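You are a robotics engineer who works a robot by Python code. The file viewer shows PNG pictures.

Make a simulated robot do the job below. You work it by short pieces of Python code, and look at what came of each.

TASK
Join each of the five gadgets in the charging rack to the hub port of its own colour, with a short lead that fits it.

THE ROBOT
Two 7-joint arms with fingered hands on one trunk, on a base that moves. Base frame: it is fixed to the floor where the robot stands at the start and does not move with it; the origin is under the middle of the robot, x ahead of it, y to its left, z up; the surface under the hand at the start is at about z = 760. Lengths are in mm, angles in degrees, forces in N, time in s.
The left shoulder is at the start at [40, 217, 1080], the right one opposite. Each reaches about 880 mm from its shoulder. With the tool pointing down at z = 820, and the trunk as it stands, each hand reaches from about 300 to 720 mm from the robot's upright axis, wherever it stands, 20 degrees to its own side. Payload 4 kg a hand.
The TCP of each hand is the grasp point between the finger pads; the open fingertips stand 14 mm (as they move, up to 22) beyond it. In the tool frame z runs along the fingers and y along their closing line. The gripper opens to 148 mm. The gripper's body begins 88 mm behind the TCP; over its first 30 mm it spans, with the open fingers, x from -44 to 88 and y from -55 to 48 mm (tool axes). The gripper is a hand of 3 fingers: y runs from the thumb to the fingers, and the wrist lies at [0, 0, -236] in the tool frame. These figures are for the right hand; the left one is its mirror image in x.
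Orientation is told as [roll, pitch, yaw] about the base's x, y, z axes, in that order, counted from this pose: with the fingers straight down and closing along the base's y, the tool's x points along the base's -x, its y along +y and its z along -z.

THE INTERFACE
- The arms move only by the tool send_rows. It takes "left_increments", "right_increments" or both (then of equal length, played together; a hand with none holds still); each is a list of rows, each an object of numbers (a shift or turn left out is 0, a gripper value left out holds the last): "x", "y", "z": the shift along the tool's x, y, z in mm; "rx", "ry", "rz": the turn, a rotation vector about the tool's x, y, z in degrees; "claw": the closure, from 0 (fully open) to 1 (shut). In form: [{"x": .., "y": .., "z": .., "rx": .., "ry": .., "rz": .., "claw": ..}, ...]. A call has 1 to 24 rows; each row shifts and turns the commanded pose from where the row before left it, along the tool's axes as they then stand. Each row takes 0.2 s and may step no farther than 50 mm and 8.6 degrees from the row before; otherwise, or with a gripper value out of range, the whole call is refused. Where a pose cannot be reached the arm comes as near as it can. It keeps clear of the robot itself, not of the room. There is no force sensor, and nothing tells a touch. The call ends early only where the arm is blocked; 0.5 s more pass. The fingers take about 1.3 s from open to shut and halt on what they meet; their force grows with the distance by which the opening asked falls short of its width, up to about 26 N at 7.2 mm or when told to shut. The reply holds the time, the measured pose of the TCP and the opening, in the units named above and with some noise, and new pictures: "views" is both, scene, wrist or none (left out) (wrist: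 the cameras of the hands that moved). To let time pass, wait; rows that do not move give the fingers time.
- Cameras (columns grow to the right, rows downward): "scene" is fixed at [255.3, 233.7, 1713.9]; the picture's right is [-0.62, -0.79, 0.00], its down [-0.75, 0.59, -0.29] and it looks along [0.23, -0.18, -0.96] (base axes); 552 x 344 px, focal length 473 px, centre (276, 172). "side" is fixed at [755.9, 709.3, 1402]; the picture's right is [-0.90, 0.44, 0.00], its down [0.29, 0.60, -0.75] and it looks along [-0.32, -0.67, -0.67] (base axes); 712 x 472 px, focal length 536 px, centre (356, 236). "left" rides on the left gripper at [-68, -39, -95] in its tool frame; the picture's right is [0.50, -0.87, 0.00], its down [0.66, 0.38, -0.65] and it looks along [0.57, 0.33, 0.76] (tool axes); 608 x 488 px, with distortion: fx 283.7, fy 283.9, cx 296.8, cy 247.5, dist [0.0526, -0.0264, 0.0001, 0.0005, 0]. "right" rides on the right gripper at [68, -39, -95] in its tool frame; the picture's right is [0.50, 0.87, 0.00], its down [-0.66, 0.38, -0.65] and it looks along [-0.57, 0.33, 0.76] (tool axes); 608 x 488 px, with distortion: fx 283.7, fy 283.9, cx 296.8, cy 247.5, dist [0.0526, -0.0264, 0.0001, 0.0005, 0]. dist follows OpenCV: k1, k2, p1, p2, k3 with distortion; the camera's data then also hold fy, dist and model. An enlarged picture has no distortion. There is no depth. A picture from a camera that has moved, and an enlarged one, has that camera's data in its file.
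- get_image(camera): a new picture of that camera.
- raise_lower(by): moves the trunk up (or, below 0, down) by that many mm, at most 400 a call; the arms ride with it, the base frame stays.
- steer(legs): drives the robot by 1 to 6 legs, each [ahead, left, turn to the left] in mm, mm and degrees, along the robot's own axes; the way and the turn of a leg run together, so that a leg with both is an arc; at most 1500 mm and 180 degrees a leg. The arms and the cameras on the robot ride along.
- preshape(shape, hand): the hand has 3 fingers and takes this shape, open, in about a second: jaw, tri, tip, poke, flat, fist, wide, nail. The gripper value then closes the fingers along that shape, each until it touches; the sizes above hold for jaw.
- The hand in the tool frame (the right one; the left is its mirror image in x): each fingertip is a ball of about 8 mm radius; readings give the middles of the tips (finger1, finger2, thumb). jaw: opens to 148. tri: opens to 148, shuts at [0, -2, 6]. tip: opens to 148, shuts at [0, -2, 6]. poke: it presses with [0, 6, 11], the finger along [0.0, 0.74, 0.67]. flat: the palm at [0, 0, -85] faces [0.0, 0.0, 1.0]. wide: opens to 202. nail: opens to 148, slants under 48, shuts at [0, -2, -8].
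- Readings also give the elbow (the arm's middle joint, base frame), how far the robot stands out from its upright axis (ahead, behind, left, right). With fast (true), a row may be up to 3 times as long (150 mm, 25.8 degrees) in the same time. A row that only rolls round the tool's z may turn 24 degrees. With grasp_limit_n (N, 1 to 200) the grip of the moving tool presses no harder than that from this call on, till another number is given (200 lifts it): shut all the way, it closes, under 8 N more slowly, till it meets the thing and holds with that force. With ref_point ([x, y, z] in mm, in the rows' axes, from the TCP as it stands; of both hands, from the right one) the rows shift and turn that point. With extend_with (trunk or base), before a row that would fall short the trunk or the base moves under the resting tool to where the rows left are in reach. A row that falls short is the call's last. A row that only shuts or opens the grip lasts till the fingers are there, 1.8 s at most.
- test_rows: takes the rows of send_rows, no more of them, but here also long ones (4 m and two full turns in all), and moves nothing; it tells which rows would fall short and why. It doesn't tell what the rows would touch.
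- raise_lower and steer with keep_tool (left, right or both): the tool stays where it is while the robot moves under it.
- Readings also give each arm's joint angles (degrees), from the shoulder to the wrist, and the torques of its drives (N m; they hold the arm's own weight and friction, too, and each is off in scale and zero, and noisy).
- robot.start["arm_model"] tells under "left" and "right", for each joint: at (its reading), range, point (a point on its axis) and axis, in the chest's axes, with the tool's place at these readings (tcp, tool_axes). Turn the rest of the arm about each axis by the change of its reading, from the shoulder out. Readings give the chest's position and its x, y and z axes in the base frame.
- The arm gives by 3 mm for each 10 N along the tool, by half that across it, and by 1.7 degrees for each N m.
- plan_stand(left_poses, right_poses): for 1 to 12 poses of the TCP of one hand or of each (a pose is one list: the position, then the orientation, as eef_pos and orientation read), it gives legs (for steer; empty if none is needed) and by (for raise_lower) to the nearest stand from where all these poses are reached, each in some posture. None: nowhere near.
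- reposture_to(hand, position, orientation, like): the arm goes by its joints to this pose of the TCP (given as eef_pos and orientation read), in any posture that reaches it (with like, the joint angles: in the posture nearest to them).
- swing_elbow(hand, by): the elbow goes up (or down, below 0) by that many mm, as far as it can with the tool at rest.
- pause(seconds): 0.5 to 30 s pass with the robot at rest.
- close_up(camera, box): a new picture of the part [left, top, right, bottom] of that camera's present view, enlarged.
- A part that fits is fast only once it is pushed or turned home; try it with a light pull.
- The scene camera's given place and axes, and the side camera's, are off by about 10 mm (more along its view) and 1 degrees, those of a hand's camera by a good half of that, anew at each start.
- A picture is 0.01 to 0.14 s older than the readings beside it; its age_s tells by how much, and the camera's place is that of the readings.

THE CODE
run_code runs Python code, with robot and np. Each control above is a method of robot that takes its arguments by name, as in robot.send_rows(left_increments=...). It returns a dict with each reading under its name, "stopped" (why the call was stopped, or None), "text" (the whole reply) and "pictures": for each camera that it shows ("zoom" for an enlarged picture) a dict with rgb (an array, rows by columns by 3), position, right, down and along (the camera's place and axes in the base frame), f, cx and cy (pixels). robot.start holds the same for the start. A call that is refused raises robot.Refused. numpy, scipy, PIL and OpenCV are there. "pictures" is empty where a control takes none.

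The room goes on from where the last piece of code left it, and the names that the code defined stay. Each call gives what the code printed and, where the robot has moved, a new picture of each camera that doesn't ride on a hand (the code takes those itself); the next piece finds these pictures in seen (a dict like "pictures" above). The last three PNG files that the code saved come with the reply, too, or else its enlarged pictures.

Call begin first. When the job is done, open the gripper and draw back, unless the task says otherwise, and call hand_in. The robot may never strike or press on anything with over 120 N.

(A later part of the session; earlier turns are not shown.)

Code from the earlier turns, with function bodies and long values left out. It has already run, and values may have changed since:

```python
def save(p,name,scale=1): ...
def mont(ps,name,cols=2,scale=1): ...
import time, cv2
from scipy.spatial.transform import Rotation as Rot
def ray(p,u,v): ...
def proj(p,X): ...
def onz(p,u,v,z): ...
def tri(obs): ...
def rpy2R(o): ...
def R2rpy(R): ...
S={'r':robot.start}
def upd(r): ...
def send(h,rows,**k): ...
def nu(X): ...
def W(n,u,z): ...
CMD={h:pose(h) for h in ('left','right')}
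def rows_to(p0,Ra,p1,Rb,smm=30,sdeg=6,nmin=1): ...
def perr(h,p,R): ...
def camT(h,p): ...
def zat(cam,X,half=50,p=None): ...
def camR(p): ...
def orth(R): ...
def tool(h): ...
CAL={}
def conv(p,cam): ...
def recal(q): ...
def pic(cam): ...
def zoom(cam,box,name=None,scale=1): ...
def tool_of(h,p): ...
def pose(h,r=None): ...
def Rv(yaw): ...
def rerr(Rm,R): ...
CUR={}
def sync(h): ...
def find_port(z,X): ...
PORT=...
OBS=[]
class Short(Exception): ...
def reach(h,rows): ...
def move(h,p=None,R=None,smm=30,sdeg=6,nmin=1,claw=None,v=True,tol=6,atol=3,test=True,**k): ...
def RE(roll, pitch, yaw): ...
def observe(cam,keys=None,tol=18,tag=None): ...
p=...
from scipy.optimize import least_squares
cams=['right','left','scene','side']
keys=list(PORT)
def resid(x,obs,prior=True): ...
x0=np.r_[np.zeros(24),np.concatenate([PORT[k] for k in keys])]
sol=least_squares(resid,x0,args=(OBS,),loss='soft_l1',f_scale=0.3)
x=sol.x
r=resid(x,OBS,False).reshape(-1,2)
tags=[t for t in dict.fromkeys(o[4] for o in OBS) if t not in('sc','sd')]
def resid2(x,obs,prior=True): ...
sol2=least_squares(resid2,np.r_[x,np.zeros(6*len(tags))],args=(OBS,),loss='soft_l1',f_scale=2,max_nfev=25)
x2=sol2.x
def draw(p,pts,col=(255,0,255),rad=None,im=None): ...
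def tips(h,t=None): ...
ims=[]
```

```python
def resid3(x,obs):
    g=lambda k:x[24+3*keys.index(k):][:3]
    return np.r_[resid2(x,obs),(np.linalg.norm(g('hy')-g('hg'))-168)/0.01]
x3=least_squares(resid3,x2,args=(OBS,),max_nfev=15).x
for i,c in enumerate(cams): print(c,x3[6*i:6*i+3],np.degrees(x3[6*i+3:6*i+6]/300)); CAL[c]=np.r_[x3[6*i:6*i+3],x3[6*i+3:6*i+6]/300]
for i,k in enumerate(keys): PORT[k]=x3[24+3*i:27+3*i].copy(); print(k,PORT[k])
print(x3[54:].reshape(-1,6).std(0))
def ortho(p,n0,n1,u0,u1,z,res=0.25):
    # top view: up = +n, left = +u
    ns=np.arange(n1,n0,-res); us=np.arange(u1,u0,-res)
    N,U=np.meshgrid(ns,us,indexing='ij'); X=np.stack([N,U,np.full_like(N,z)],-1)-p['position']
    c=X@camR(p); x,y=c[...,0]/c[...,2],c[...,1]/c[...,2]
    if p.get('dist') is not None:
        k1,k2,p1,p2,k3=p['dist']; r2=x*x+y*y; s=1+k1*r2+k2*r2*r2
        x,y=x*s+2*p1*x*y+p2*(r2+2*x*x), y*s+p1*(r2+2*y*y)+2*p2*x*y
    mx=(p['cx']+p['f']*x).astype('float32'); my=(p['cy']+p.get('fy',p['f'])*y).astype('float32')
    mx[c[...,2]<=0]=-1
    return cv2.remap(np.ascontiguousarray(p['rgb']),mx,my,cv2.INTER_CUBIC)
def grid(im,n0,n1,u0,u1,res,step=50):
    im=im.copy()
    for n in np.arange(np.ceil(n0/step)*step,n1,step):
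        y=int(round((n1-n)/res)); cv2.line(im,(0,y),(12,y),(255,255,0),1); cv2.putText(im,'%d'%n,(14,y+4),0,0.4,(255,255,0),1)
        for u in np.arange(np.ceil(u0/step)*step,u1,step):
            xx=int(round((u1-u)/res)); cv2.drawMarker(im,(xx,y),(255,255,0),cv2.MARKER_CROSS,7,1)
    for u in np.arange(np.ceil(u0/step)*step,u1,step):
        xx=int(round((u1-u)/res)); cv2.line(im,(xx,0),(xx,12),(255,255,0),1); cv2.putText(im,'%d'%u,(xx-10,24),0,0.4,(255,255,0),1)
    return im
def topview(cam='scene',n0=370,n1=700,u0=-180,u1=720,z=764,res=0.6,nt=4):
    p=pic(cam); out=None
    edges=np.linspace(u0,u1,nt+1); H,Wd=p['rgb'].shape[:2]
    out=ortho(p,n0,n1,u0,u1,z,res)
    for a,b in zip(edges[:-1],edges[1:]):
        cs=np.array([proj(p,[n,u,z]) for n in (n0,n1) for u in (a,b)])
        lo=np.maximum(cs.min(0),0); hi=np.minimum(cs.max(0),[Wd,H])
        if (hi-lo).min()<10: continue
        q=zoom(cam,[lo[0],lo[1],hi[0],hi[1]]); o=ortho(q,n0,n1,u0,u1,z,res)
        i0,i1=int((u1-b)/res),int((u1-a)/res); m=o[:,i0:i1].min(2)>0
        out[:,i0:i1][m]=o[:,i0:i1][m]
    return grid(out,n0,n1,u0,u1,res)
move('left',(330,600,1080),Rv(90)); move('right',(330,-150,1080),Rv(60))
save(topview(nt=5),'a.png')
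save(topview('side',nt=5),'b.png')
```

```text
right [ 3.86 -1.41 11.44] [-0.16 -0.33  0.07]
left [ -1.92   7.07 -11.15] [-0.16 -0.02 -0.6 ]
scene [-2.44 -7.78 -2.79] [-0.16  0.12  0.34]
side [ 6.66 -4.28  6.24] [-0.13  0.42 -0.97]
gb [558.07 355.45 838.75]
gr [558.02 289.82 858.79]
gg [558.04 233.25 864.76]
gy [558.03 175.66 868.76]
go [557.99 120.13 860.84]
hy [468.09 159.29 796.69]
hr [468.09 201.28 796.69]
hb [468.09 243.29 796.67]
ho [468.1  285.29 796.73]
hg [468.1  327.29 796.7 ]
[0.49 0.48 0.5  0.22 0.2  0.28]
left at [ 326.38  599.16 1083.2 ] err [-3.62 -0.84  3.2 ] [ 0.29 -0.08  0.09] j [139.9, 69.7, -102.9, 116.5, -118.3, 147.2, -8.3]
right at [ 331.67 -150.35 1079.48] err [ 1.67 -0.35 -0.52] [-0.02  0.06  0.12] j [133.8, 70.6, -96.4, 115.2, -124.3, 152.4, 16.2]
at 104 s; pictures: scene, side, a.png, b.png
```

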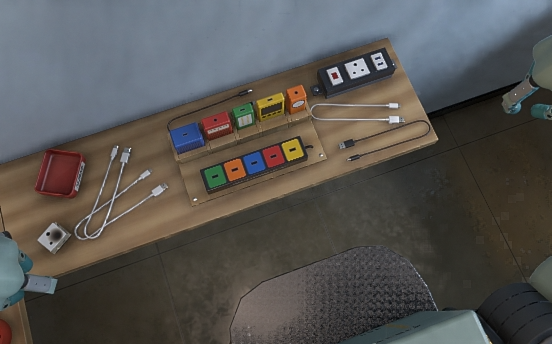

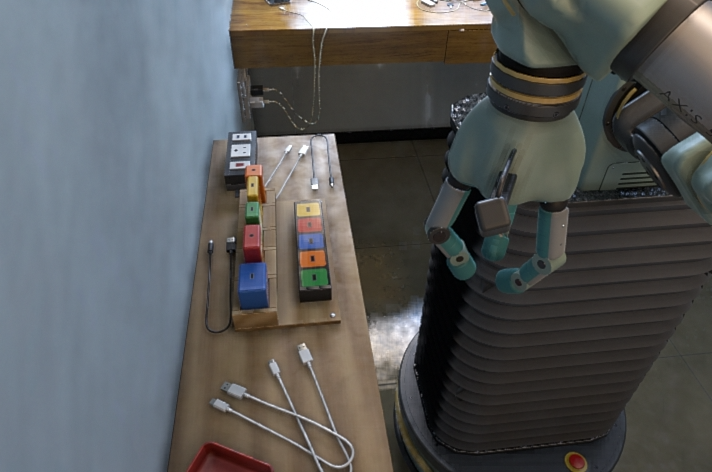

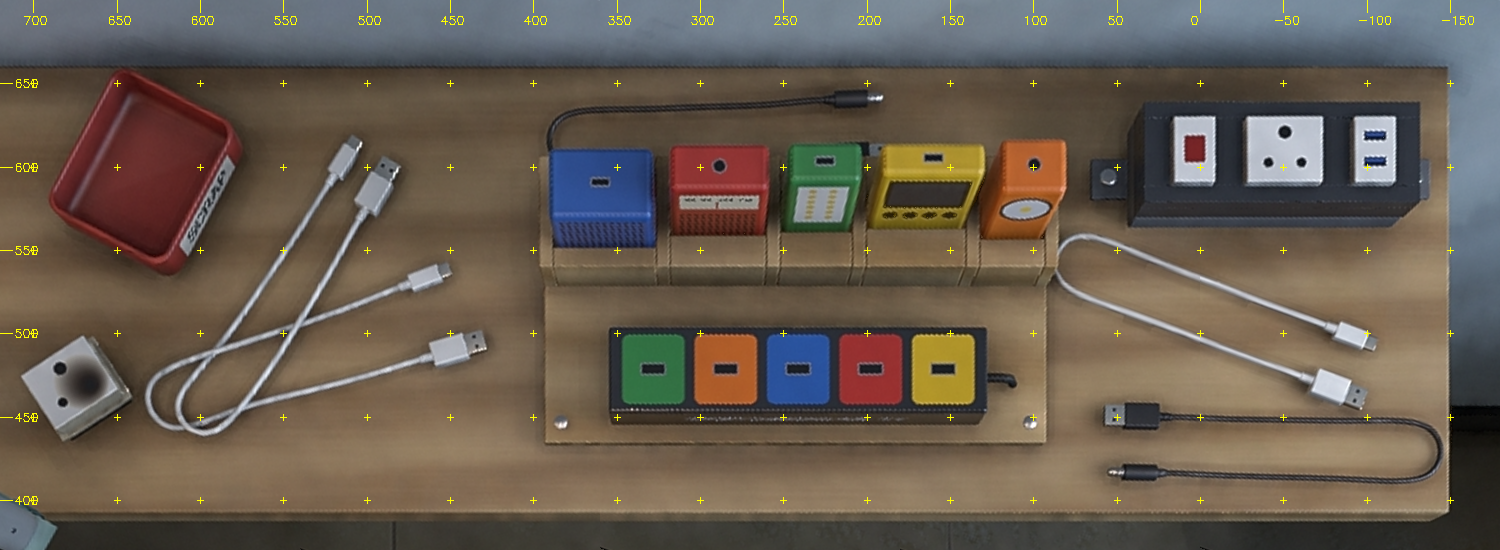

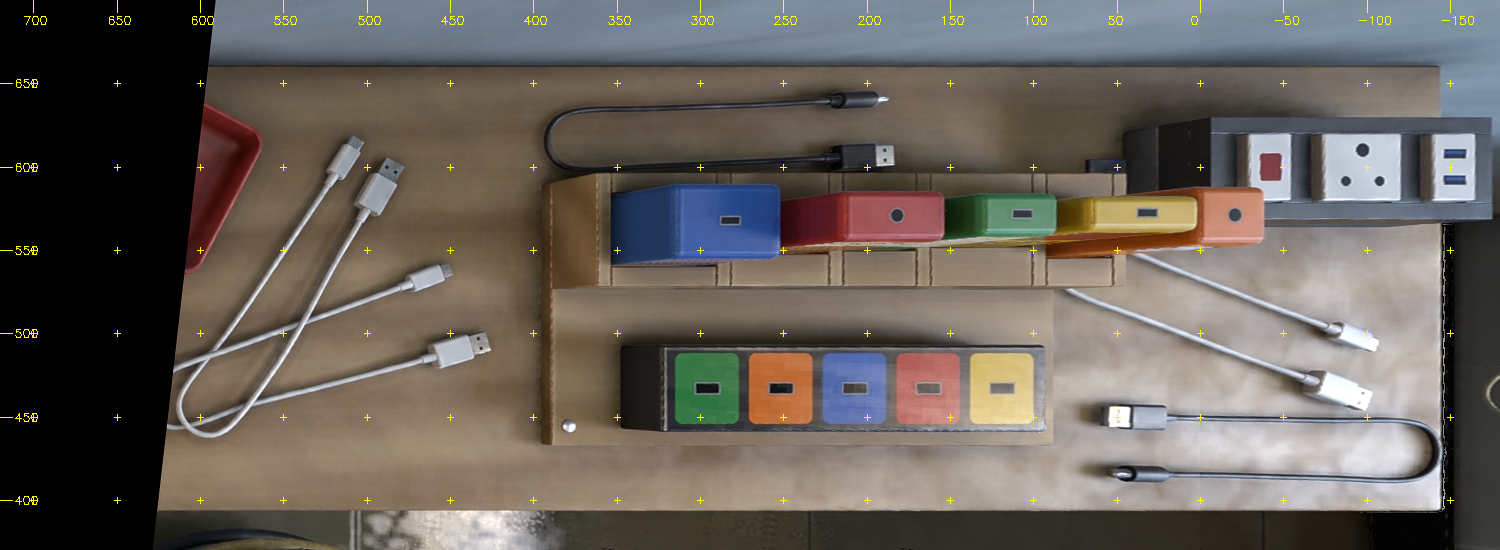

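```python
send('left',[{'claw':0.3}])
move('left',(470,450,900),Rv(100),sdeg=8)
p=pic('left')
zs=[zat('left',X,p=p) for X in [(490,446,764),(533,462,764)]]
move('left',(520,440,870),Rv(140),sdeg=8)
p2=pic('left')
zs+=[zat('left',X,p=p2) for X in [(490,446,764),(533,462,764)]]
mont(zs,'a.png'); mont([p,p2],'b.png')
zs2=[zat('scene',X,half=46) for X in [(505,452,764)]]+[zat('side',X,half=60) for X in [(505,452,764)]]
```

```text
left at [464.47 447.86 901.37] err [-5.53 -2.14  1.37] [ 0.52  0.27 -0.17] j [99.2, 45.6, -93.1, 109.6, -119.4, 111.7, 37.3]
Traceback (most recent call last):
  File "code15", line 3, in <module>
    move('left',(470,450,900),Rv(100),sdeg=8)
    ~~~~^^^^^^^^^^^^^^^^^^^^^^^^^^^^^^^^^^^^^
  File "code11", line 21, in move
    sync(h); raise Short('%s off %s %s | %s'%(h,e,a,r['text'][:300]))
             ^^^^^^^^^^^^^^^^^^^^^^^^^^^^^^^^^^^^^^^^^^^^^^^^^^^^^^^^
Short: left off [-5.53 -2.14  1.37] [ 0.52  0.27 -0.17] | time_s: 108.1
left_eef_pos: [584.7, 278.3, 901.6]
left_orientation: [0.2, -0.5, 81.3]
left_gripper_width: 103.3
left_shape: tip
left_fingertips: [[-51.7, 29.2, 5.7], [52.3, 30.5, 6.2], [0.3, -59.7, 6.3]]
left_joint angles: [99.2, 45.6, -93.1, 109.6, -119.4, 111.7, 37.3]
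left_joint torques: [16.75, -
at 108 s; pictures: scene, side
```

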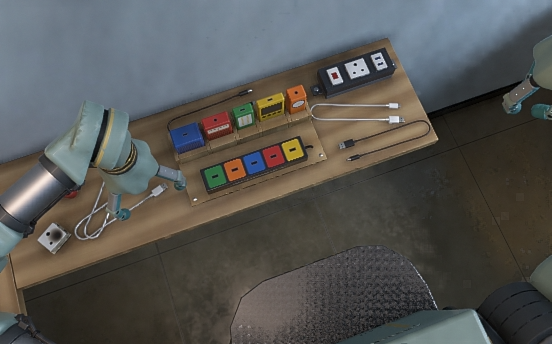

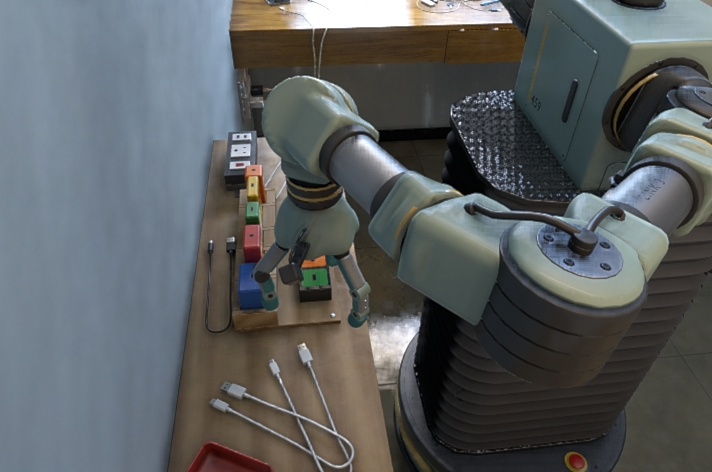

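```python
def go(h,p=None,R=None,fix=1.2,**k):
    t=CMD[h]; p=t[0] if p is None else np.array(p,float); R=t[1] if R is None else R
    v=k.pop('v',True)
    sync(h); move(h,p,R,v=False,tol=12,**k)
    for i in range(2):
        if np.linalg.norm(CUR[h][0]-p)>fix or np.linalg.norm(rerr(CUR[h][1],R))>0.5:
            CMD[h]=CUR[h]; move(h,p,R,v=False,test=False)
    if v: print(h,'at',CUR[h][0],'err',CUR[h][0]-p,rerr(CUR[h][1],R),'j',S['r'][h+'_joint angles'])
p=pic('left')
zs=[zat('left',X,p=p) for X in [(490,446,764),(533,462,764)]]
go('left',(520,440,880),Rv(140),sdeg=8)
p2=pic('left')
zs+=[zat('left',X,p=p2) for X in [(490,446,764),(533,462,764)]]
mont(zs,'a.png'); mont([p,p2],'b.png')
zs2=[zat('scene',X,half=46) for X in [(505,452,764)]]+[zat('side',X,half=60) for X in [(505,452,764)]]
```

```text
left at [520.46 440.81 879.68] err [ 0.46  0.81 -0.32] [-0.15  0.01  0.01] j [93.2, 40.2, -89.1, 96.5, -124.3, 112.9, 69.4]
at 111 s; pictures: scene, side, a.png, b.png
```

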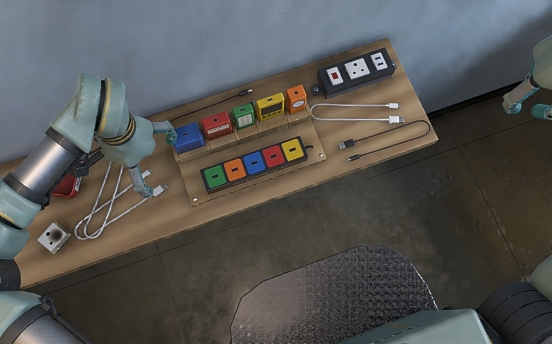

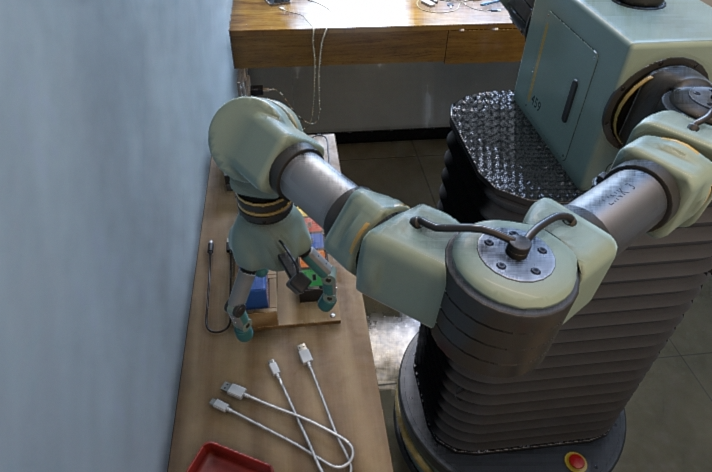

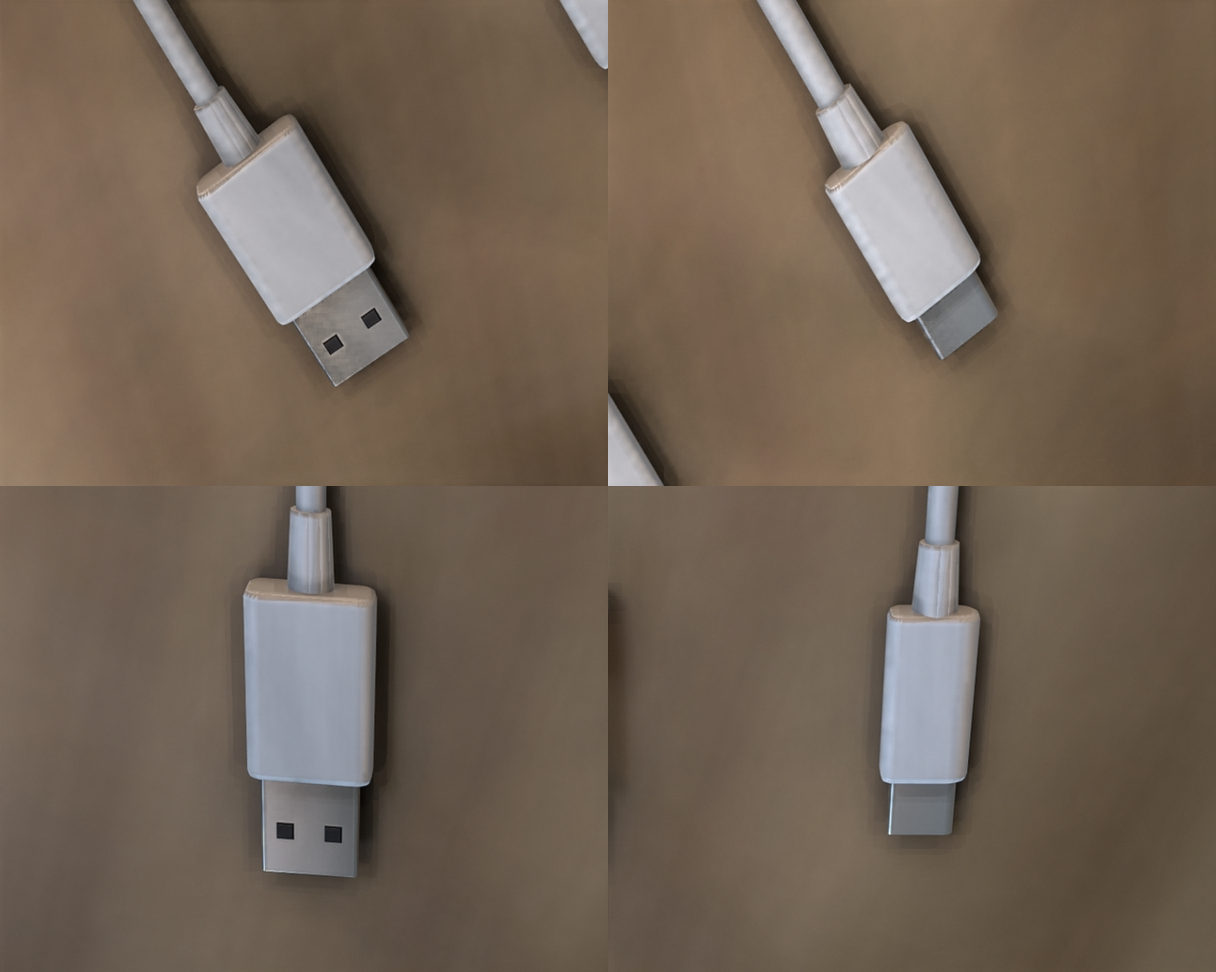

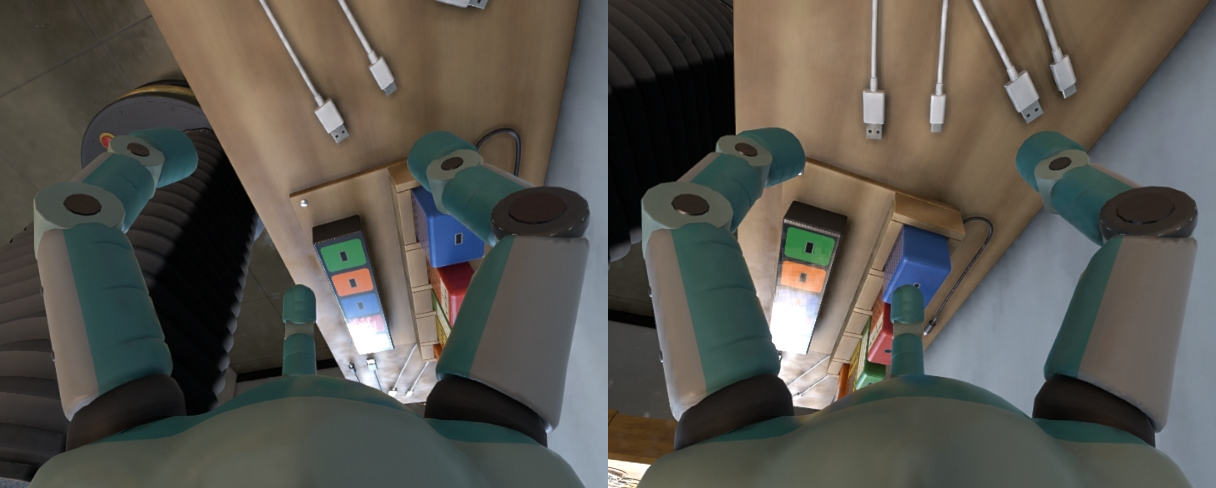

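```python
def t2(a,b,i,j): 
    X,e=tri([(zs[i],*a),(zs[j],*b)]); return X,e
for nm,a,b in [('h1',(333,344),(285,345)),('h2',(371,318),(333,348)),('t1',(335,385),(263,385)),('t2',(408,336),(357,391))]:
    print(nm,t2(a,b,0,2))
for nm,a,b in [('t1',(333,359),(281,348)),('t2',(389,316),(343,348))]:
    print(nm,t2(a,b,1,3))
ims=[grid(ortho(zs[2],470,510,420,480,766,0.1),470,510,420,480,0.1,10),grid(ortho(zs[3],515,555,435,495,765,0.1),515,555,435,495,0.1,10),
grid(ortho(zs2[0],470,510,420,480,766,0.1),470,510,420,480,0.1,10),grid(ortho(zs2[1],470,510,420,480,766,0.1),470,510,420,480,0.1,10)]
mont(ims,'a.png')
# port sizes
for k in ('hg','gb'):
    z=zat('left',PORT[k]); X=PORT[k]; ims.append(grid(ortho(z,X[0]-10,X[0]+10,X[1]-15,X[1]+15,X[2],0.05),X[0]-10,X[0]+10,X[1]-15,X[1]+15,0.05,5))
z=zat('scene',PORT['go'],half=46); X=PORT['go']; ims.append(grid(ortho(z,X[0]-10,X[0]+10,X[1]-15,X[1]+15,X[2],0.05),X[0]-10,X[0]+10,X[1]-15,X[1]+15,0.05,5))
z=zat('scene',(417,35,764),half=46); ims.append(grid(ortho(z,397,437,5,65,764,0.1),397,437,5,65,0.1,10))
mont(ims[4:],'b.png')
```

```text
h1 (array([ 491.19,  619.23, 1269.57]), [0.29, 0.29])
h2 (array([ 488.91,  550.29, 1084.98]), [0.42, 0.42])
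t1 (array([ 492.1 ,  592.29, 1184.38]), [0.87, 0.87])
t2 (array([491.2 , 517.  , 993.38]), [0.71, 0.71])
t1 (array([519.96, 472.57, 844.16]), [0.52, 0.52])
t2 (array([526.08, 472.59, 838.13]), [0.57, 0.57])
at 111 s; pictures: a.png, b.png
```

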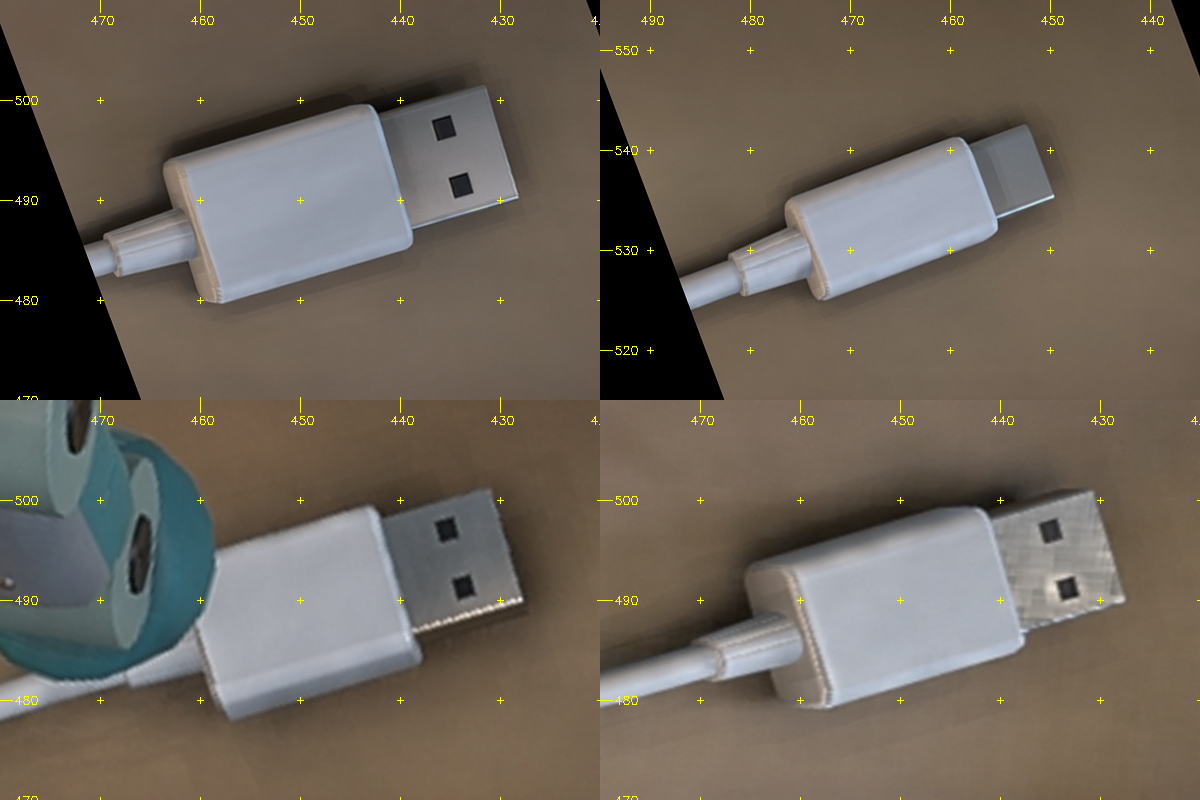

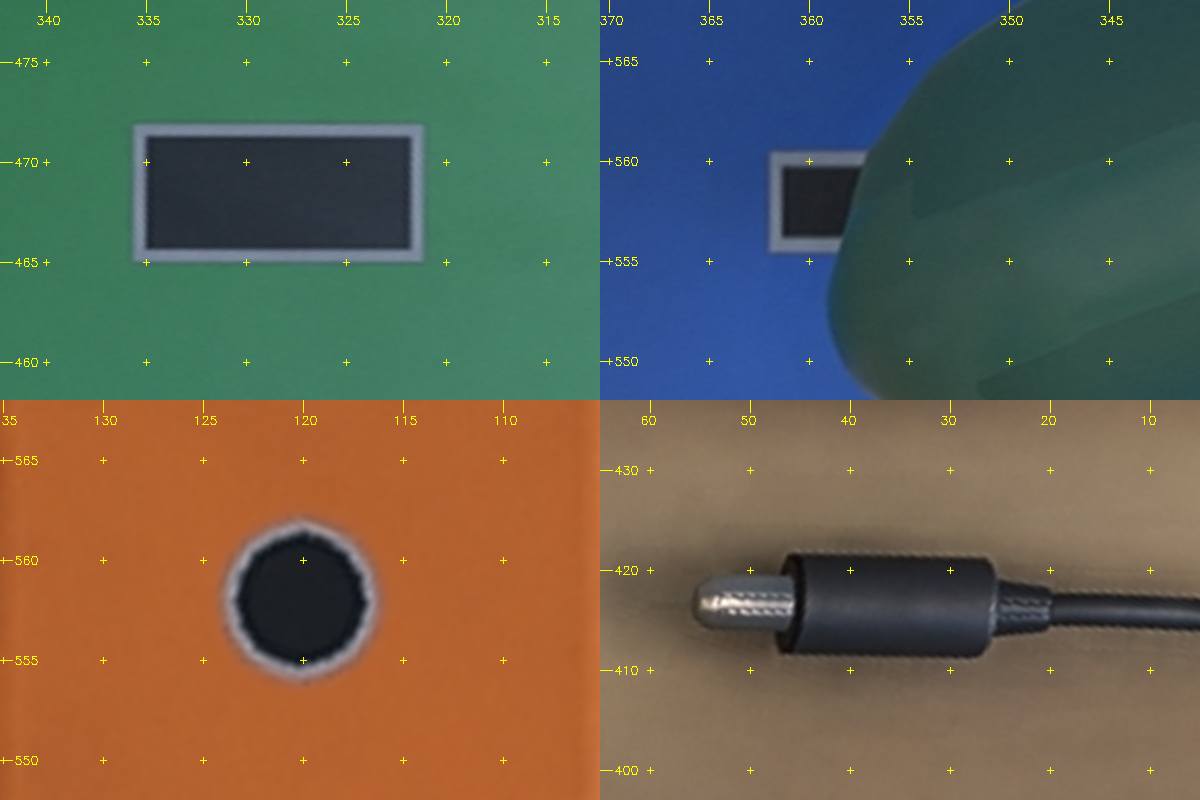

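```python
ZT=760.4
go('left',(440,480,1000),Rv(120),sdeg=8,v=False)
go('left',(330,620,1080),Rv(90),sdeg=8)
go('right',(460,100,1050),Rv(90),sdeg=8,v=False)
go('right',(480,380,980),RE(43,0,90),sdeg=8)
def plane_view(p,O,ex,ey,w,h,res):
    # picture of the plane through O; ex to the right, ey down
    xs=np.arange(-w/2,w/2,res); ys=np.arange(-h/2,h/2,res); Xs,Ys=np.meshgrid(xs,ys)
    X=O+Xs[...,None]*ex+Ys[...,None]*ey-p['position']; c=X@camR(p)
    im=cv2.remap(np.ascontiguousarray(p['rgb']),(p['cx']+p['f']*c[...,0]/c[...,2]).astype('float32'),(p['cy']+p['f']*c[...,1]/c[...,2]).astype('float32'),cv2.INTER_CUBIC)
    return im
ims=[]
for shp in ('tip','nail'):
    upd(robot.preshape(shape=shp,hand='right'))
    for c in (0.75,0.92):
        r=send('right',[{'claw':c}]); t=tool('right'); print(shp,c,r['right_fingertips'])
        O=t[0]+t[1]@[0,-30,-30]; z=zat('side',O,half=85)
        im=plane_view(z,O,-t[1][:,1],t[1][:,2],110,110,0.2)
        for y in range(-20,81,10):
            for zz in range(-80,21,10):
                cv2.drawMarker(im,(int((y-30+55)/0.2),int((zz+30+55)/0.2)),(255,255,0) if y and zz else (255,0,0),cv2.MARKER_CROSS,7,1)
        ims.append(im)
mont(ims,'a.png')
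save(zat('side',t[0]+t[1]@[0,0,-110],half=230),'b.png')
```

```text
left at [ 331.37  620.01 1080.66] err [1.37 0.01 0.66] [ 0.37 -0.31 -0.2 ] j [142.2, 71.4, -106.5, 114.1, -122.2, 149.0, -15.0]
right at [479.45 379.59 979.33] err [-0.55 -0.41 -0.67] [ 0.19  0.1  -0.22] j [79.1, 9.8, -62.2, 94.4, -118.2, 87.5, 54.8]
tip 0.75 [[20.1, 11.2, 5.5], [-20.2, 11.7, 4.6], [0.3, -26.9, 6.4]]
tip 0.92 [[12.4, 7.4, 5.7], [-12.8, 5.8, 5.4], [0.4, -13.2, 6.3]]
nail 0.75 [[21.7, 12.1, -8.7], [-21.0, 11.3, -9.3], [-0.5, -26.0, -9.0]]
nail 0.92 [[11.0, 6.9, -9.0], [-11.1, 7.1, -8.7], [-0.2, -13.3, -7.4]]
at 134 s; pictures: scene, side, a.png, b.png
```

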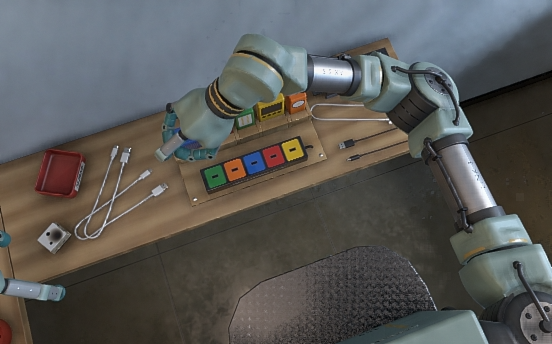

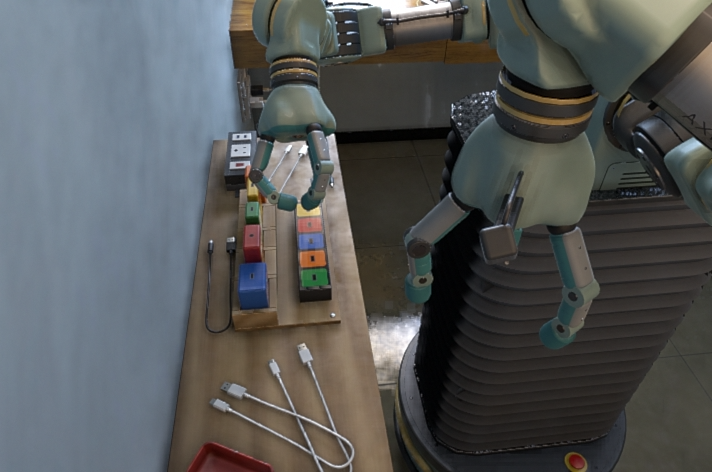

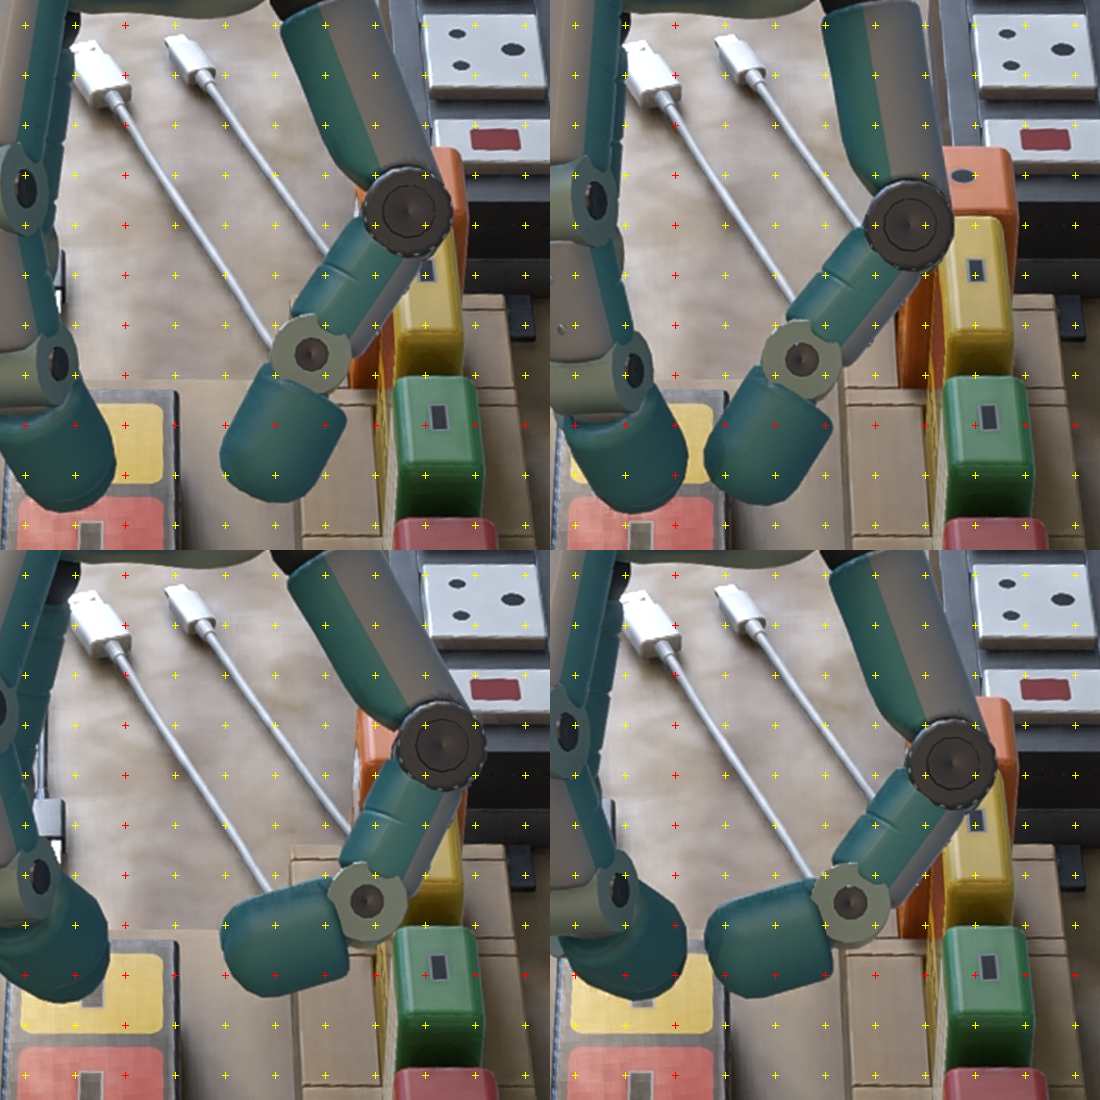

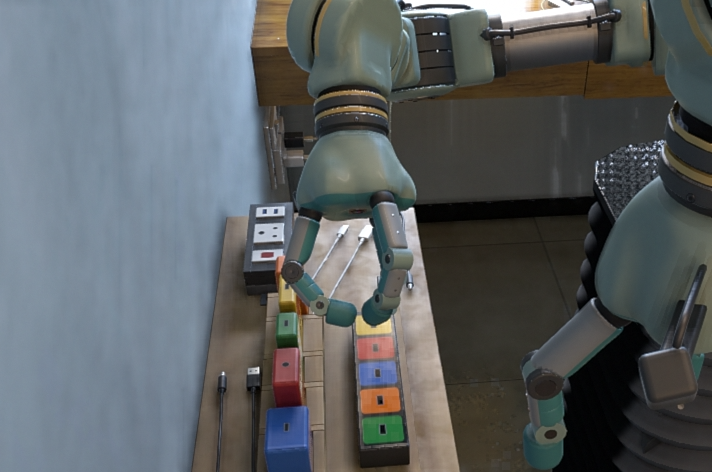

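```python
upd(robot.preshape(shape='tip',hand='right'))
def r2claw(r): return float(np.clip(1-(r-8)/74,0,1))
send('right',[{'claw':r2claw(25)}])
def look(cam,n,u,z=766,w=60,h=40,res=0.1,step=10,half=None,pts=None):
    p=pic(cam); d=np.linalg.norm(np.array([n,u,z])-p['position'])
    half=half or max(p['rgb'].shape[1]/12,0.75*max(w,h)*p['f']/d)
    q=zat(cam,(n,u,z),half=half,p=p)
    im=grid(ortho(q,n-h/2,n+h/2,u-w/2,u+w/2,z,res),n-h/2,n+h/2,u-w/2,u+w/2,res,step)
    return im
im1=look('scene',440,35,766.5,w=80,h=70,res=0.125)
go('right',(460,120,1000),Rv(90),sdeg=8,v=False)
go('right',(446.5,35,830),Rv(90))
im2=look('right',440,35,766.5,w=80,h=70,res=0.125)
mont([im1,im2],'a.png'); print(S['r']['right_fingertips'])
```

```text
right at [447.85  36.28 830.86] err [1.35 1.28 0.86] [-0.01  0.11 -0.06] j [89.1, 43.4, -91.4, 114.7, -125.8, 107.3, 37.1]
[[23.0, 11.9, 5.6], [-21.9, 12.5, 6.1], [-0.4, -25.4, 6.0]]
at 144 s; pictures: scene, side, a.png
```

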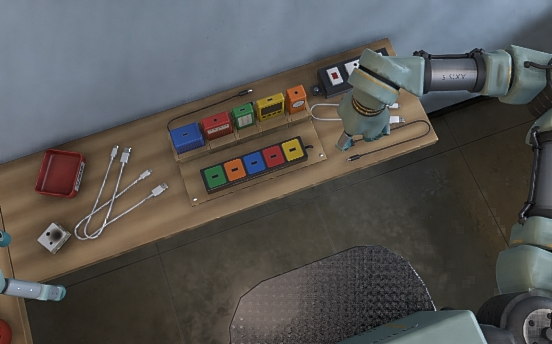

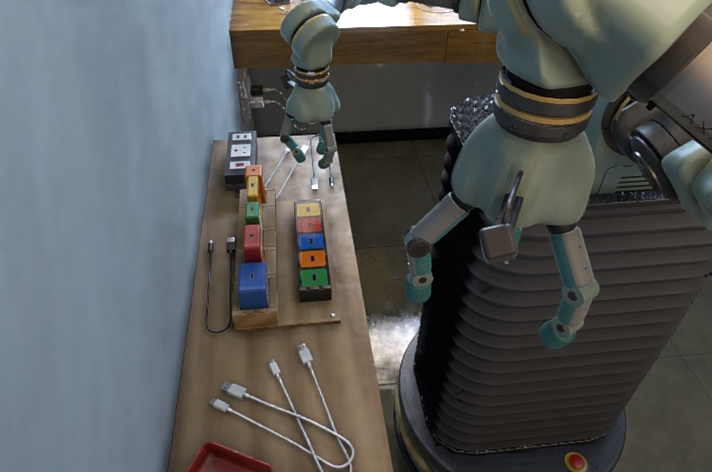

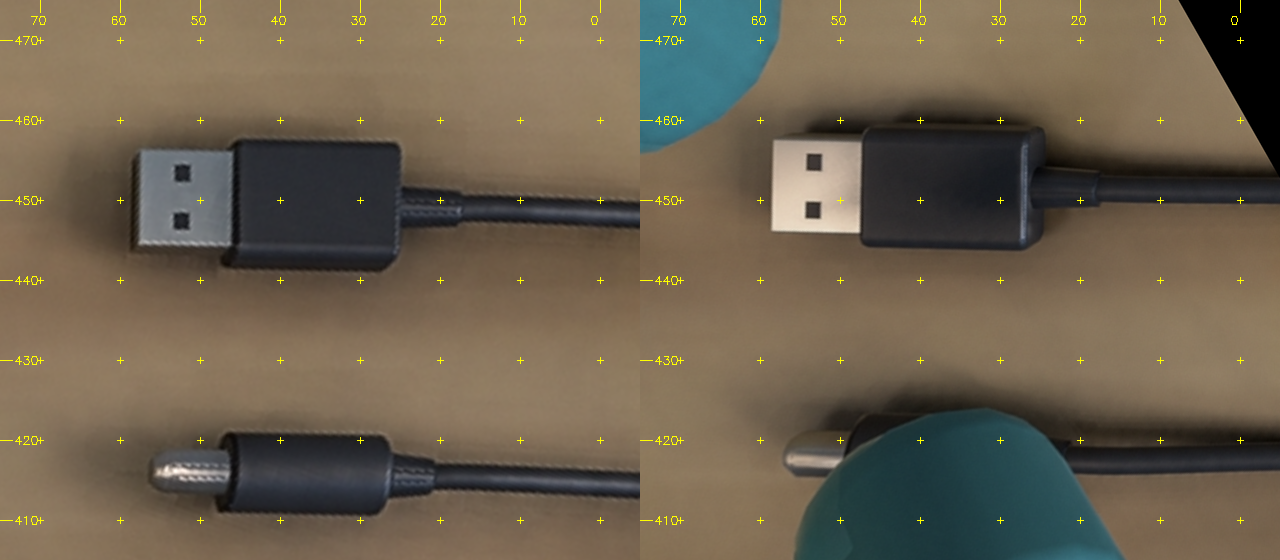

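```python
go('right',(447,35.5,790),Rv(90),fix=1.0)
for z in (780,777,775.5,774.5):
    move('right',(447,35.5,z),smm=5)
    print(S['r']['right_fingertips'],S['r']['right_joint torques'])
t=CUR['right']
a=zat('right',t[0],half=110); b=zat('side',t[0],half=60)
r=send('right',[{'claw':1.0}],grasp_limit_n=8); print(r['right_gripper_width'],r['right_fingertips'])
c=zat('right',t[0],half=110); d=zat('side',t[0],half=60)
mont([a,b,c,d],'a.png')
```

```text
right at [446.26  35.42 790.51] err [-0.74 -0.08  0.51] [ 0.32  0.05 -0.03] j [84.1, 43.4, -92.4, 114.2, -128.9, 103.2, 38.8]
right at [446.31  34.88 779.85] err [-0.69 -0.62 -0.15] [ 0.35 -0.1  -0.04] j [82.9, 43.4, -92.8, 113.8, -129.7, 102.2, 39.1]
[[23.0, 11.9, 5.6], [-21.9, 12.5, 6.1], [-0.4, -25.4, 6.0]] [11.7, 1.86, 4.83, 0.72, -0.16, -0.18, 0.17]
right at [444.91  35.95 777.45] err [-2.09  0.45  0.45] [ 0.33 -0.07  0.05] j [82.6, 43.4, -92.8, 113.8, -130.0, 101.9, 39.3]
[[23.0, 11.9, 5.6], [-21.9, 12.5, 6.1], [-0.4, -25.4, 6.0]] [11.97, 2.02, 5.07, 1.33, -0.13, -0.13, 0.13]
right at [445.57  34.04 775.8 ] err [-1.43 -1.46  0.3 ] [ 0.3  -0.1  -0.09] j [82.4, 43.4, -92.9, 113.9, -130.1, 101.8, 39.4]
[[23.0, 11.9, 5.6], [-21.9, 12.5, 6.1], [-0.4, -25.4, 6.0]] [11.55, 2.07, 4.63, 1.05, -0.17, -0.23, 0.17]
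right at [445.27  33.84 775.52] err [-1.73 -1.66  1.02] [ 0.24 -0.09 -0.09] j [82.4, 43.4, -92.9, 113.9, -130.1, 101.8, 39.4]
[[23.0, 11.9, 5.6], [-21.9, 12.5, 6.1], [-0.4, -25.4, 6.0]] [11.64, 1.21, 4.44, 0.37, -0.01, -0.12, 0.07]
17.9 [[14.3, 8.8, 4.6], [-13.4, 9.2, 5.7], [-0.4, -14.9, 6.3]]
at 149 s; pictures: scene, side, a.png
```

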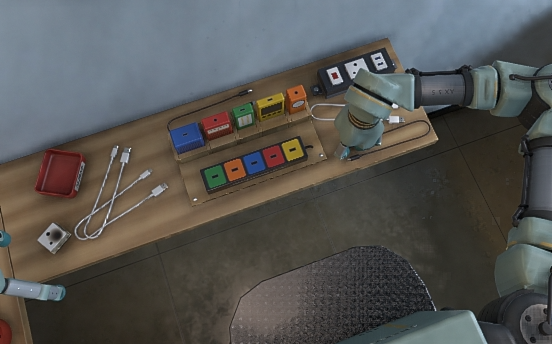

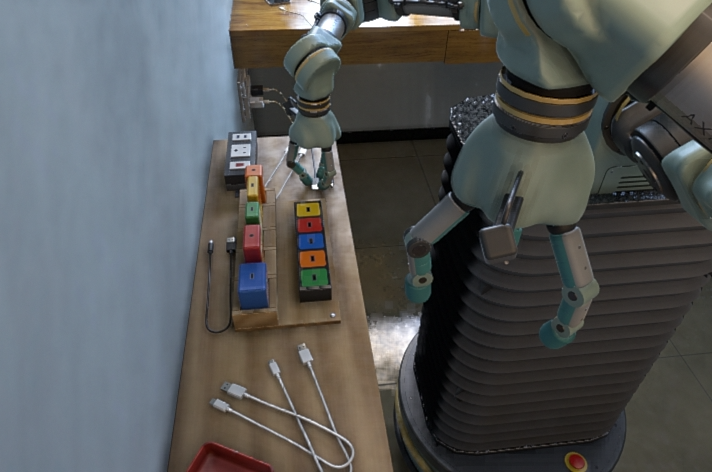

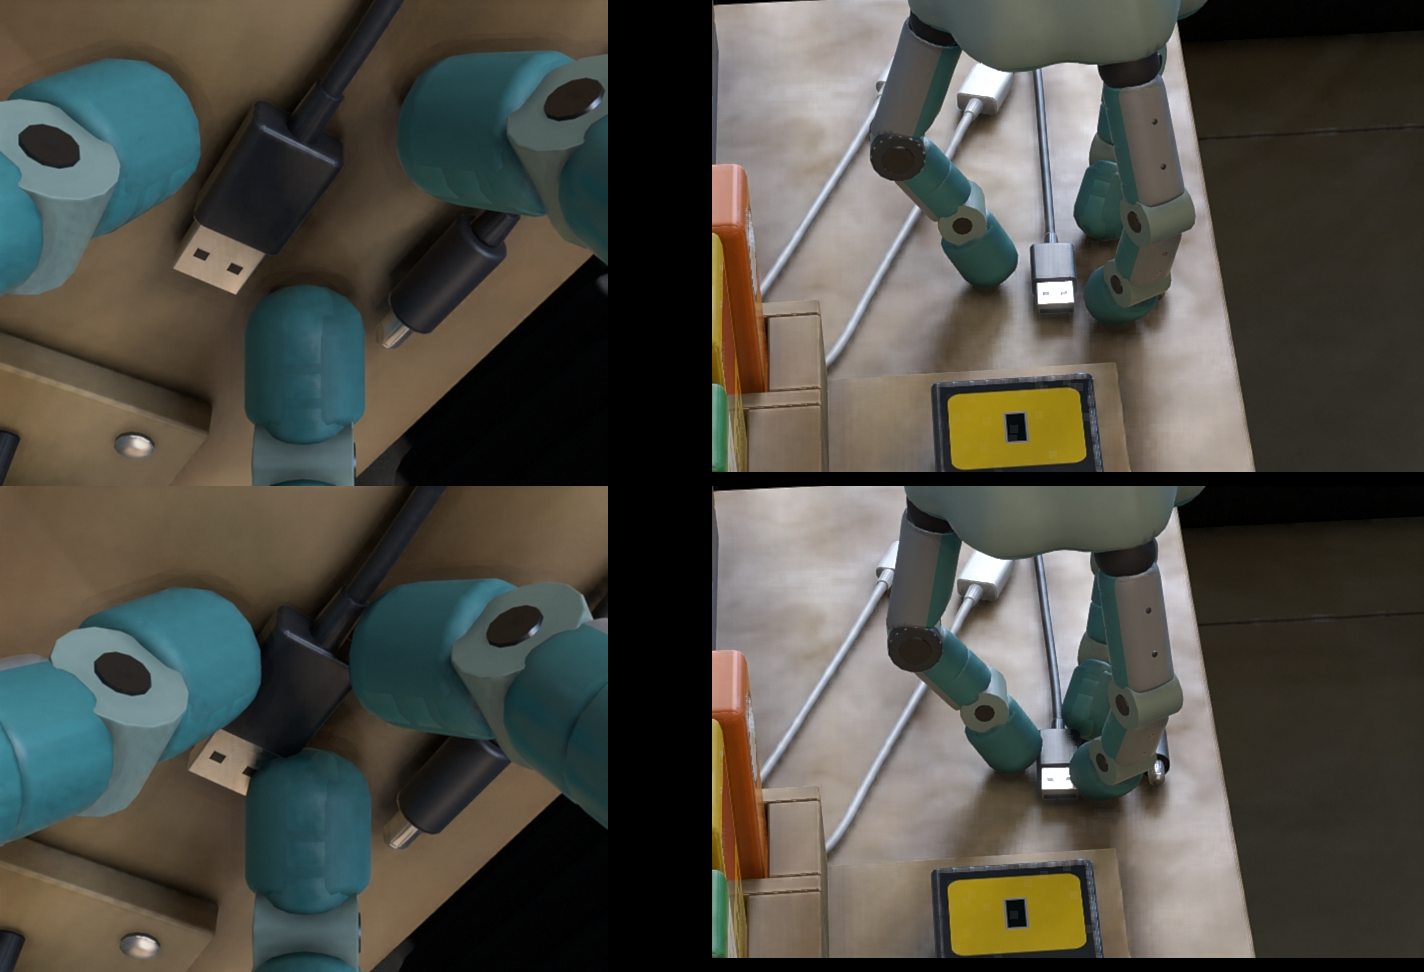

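```python
p=CMD['right'][0]
move('right',p+[0,0,20],smm=5); print(S['r']['right_gripper_width'],S['r']['right_fingertips'])
t=CUR['right']; a=zat('right',t[0],half=110); b=zat('side',t[0],half=60)
move('right',p+[10,-10,70],smm=10); print(S['r']['right_gripper_width'],S['r']['right_fingertips'])
t=CUR['right']; c=zat('right',t[0],half=110); d=zat('side',t[0]+[0,-40,-30],half=90)
mont([a,b,c,d],'a.png')
```

```text
right at [444.81  34.84 794.72] err [-2.19 -0.66  0.22] [ 0.38 -0.05  0.09] j [84.6, 43.4, -92.2, 114.3, -128.6, 103.6, 38.7]
16.7 [[7.3, 5.3, 2.3], [-9.9, 7.0, 3.6], [0.2, -12.5, 4.6]]
right at [456.24  24.86 844.5 ] err [-0.76 -0.64  0.  ] [ 0.36 -0.05 -0.06] j [90.7, 44.4, -91.0, 112.6, -124.4, 107.9, 33.6]
16.3 [[6.1, 2.6, 1.0], [-7.2, 6.7, 2.8], [0.2, -12.5, 4.6]]
at 153 s; pictures: scene, side, a.png
```

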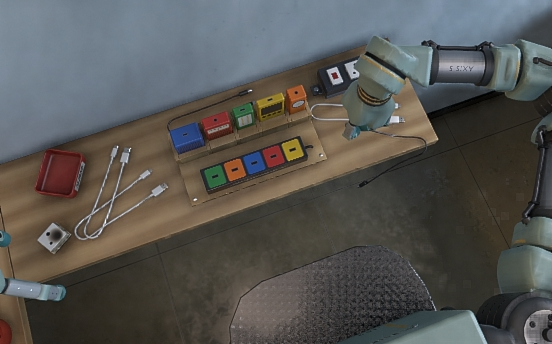

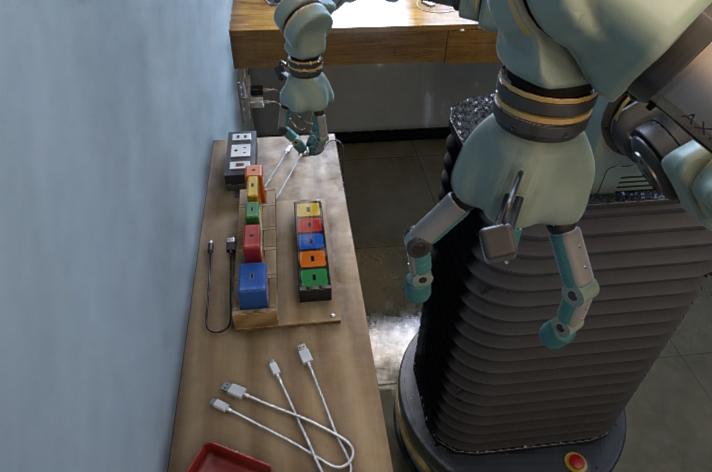

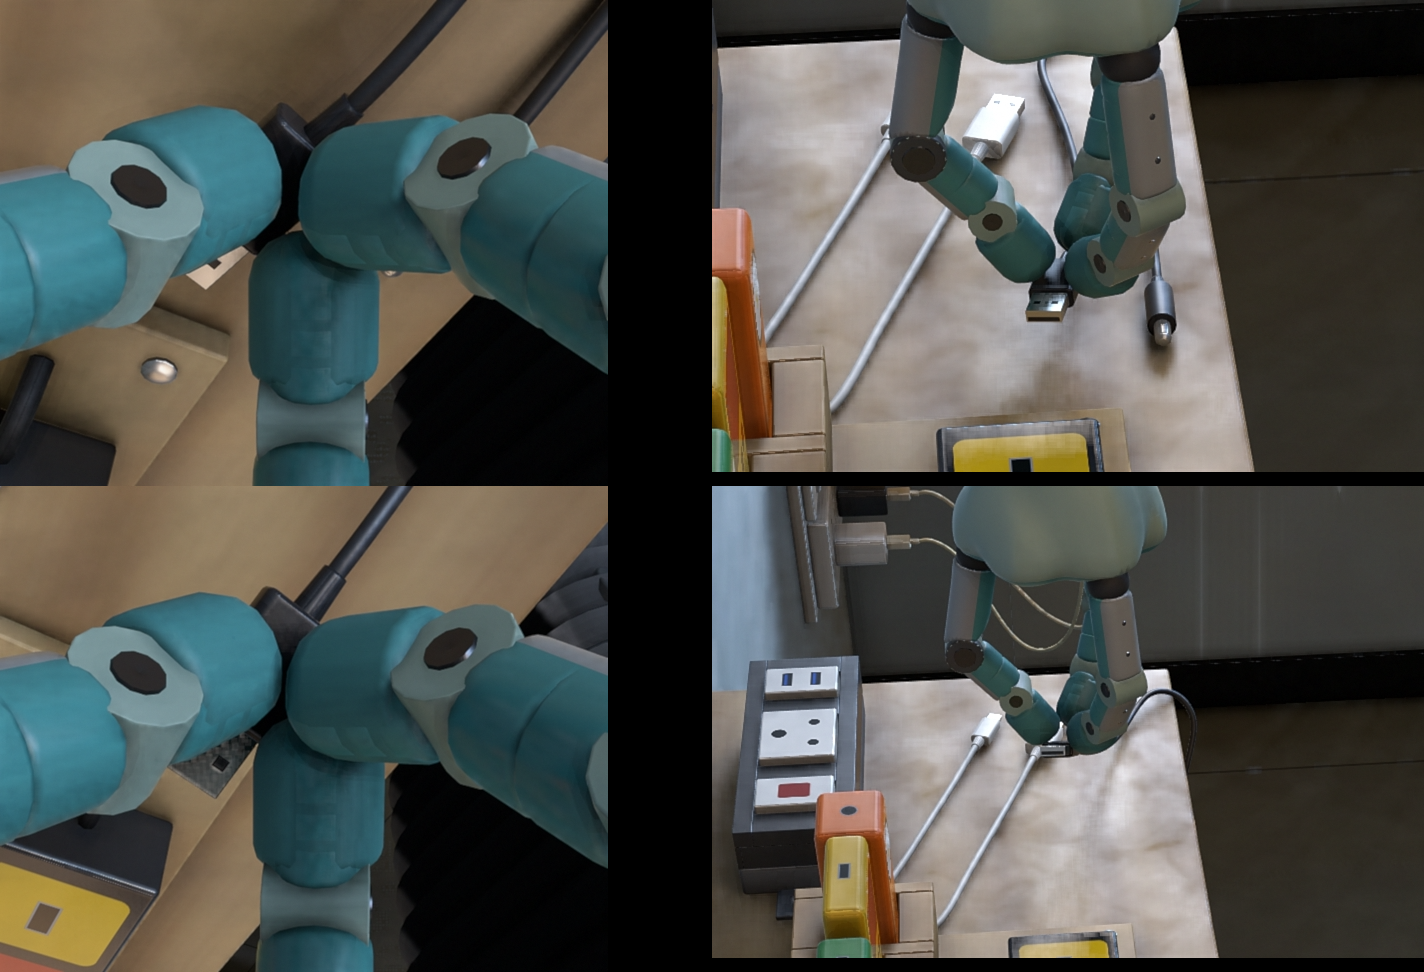

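```python
t=CUR['right']
a=zat('side',t[0]+[0,0,-10],half=60); b=zat('scene',(400,-30,760),half=80); c=pic('right'); d=zat('left',t[0],half=51)
mont([a,b,c,d],'a.png')
save(zoom('side',[285,115,345,165]),'b.png')
```

```text
at 159 s; pictures: a.png, b.png
```

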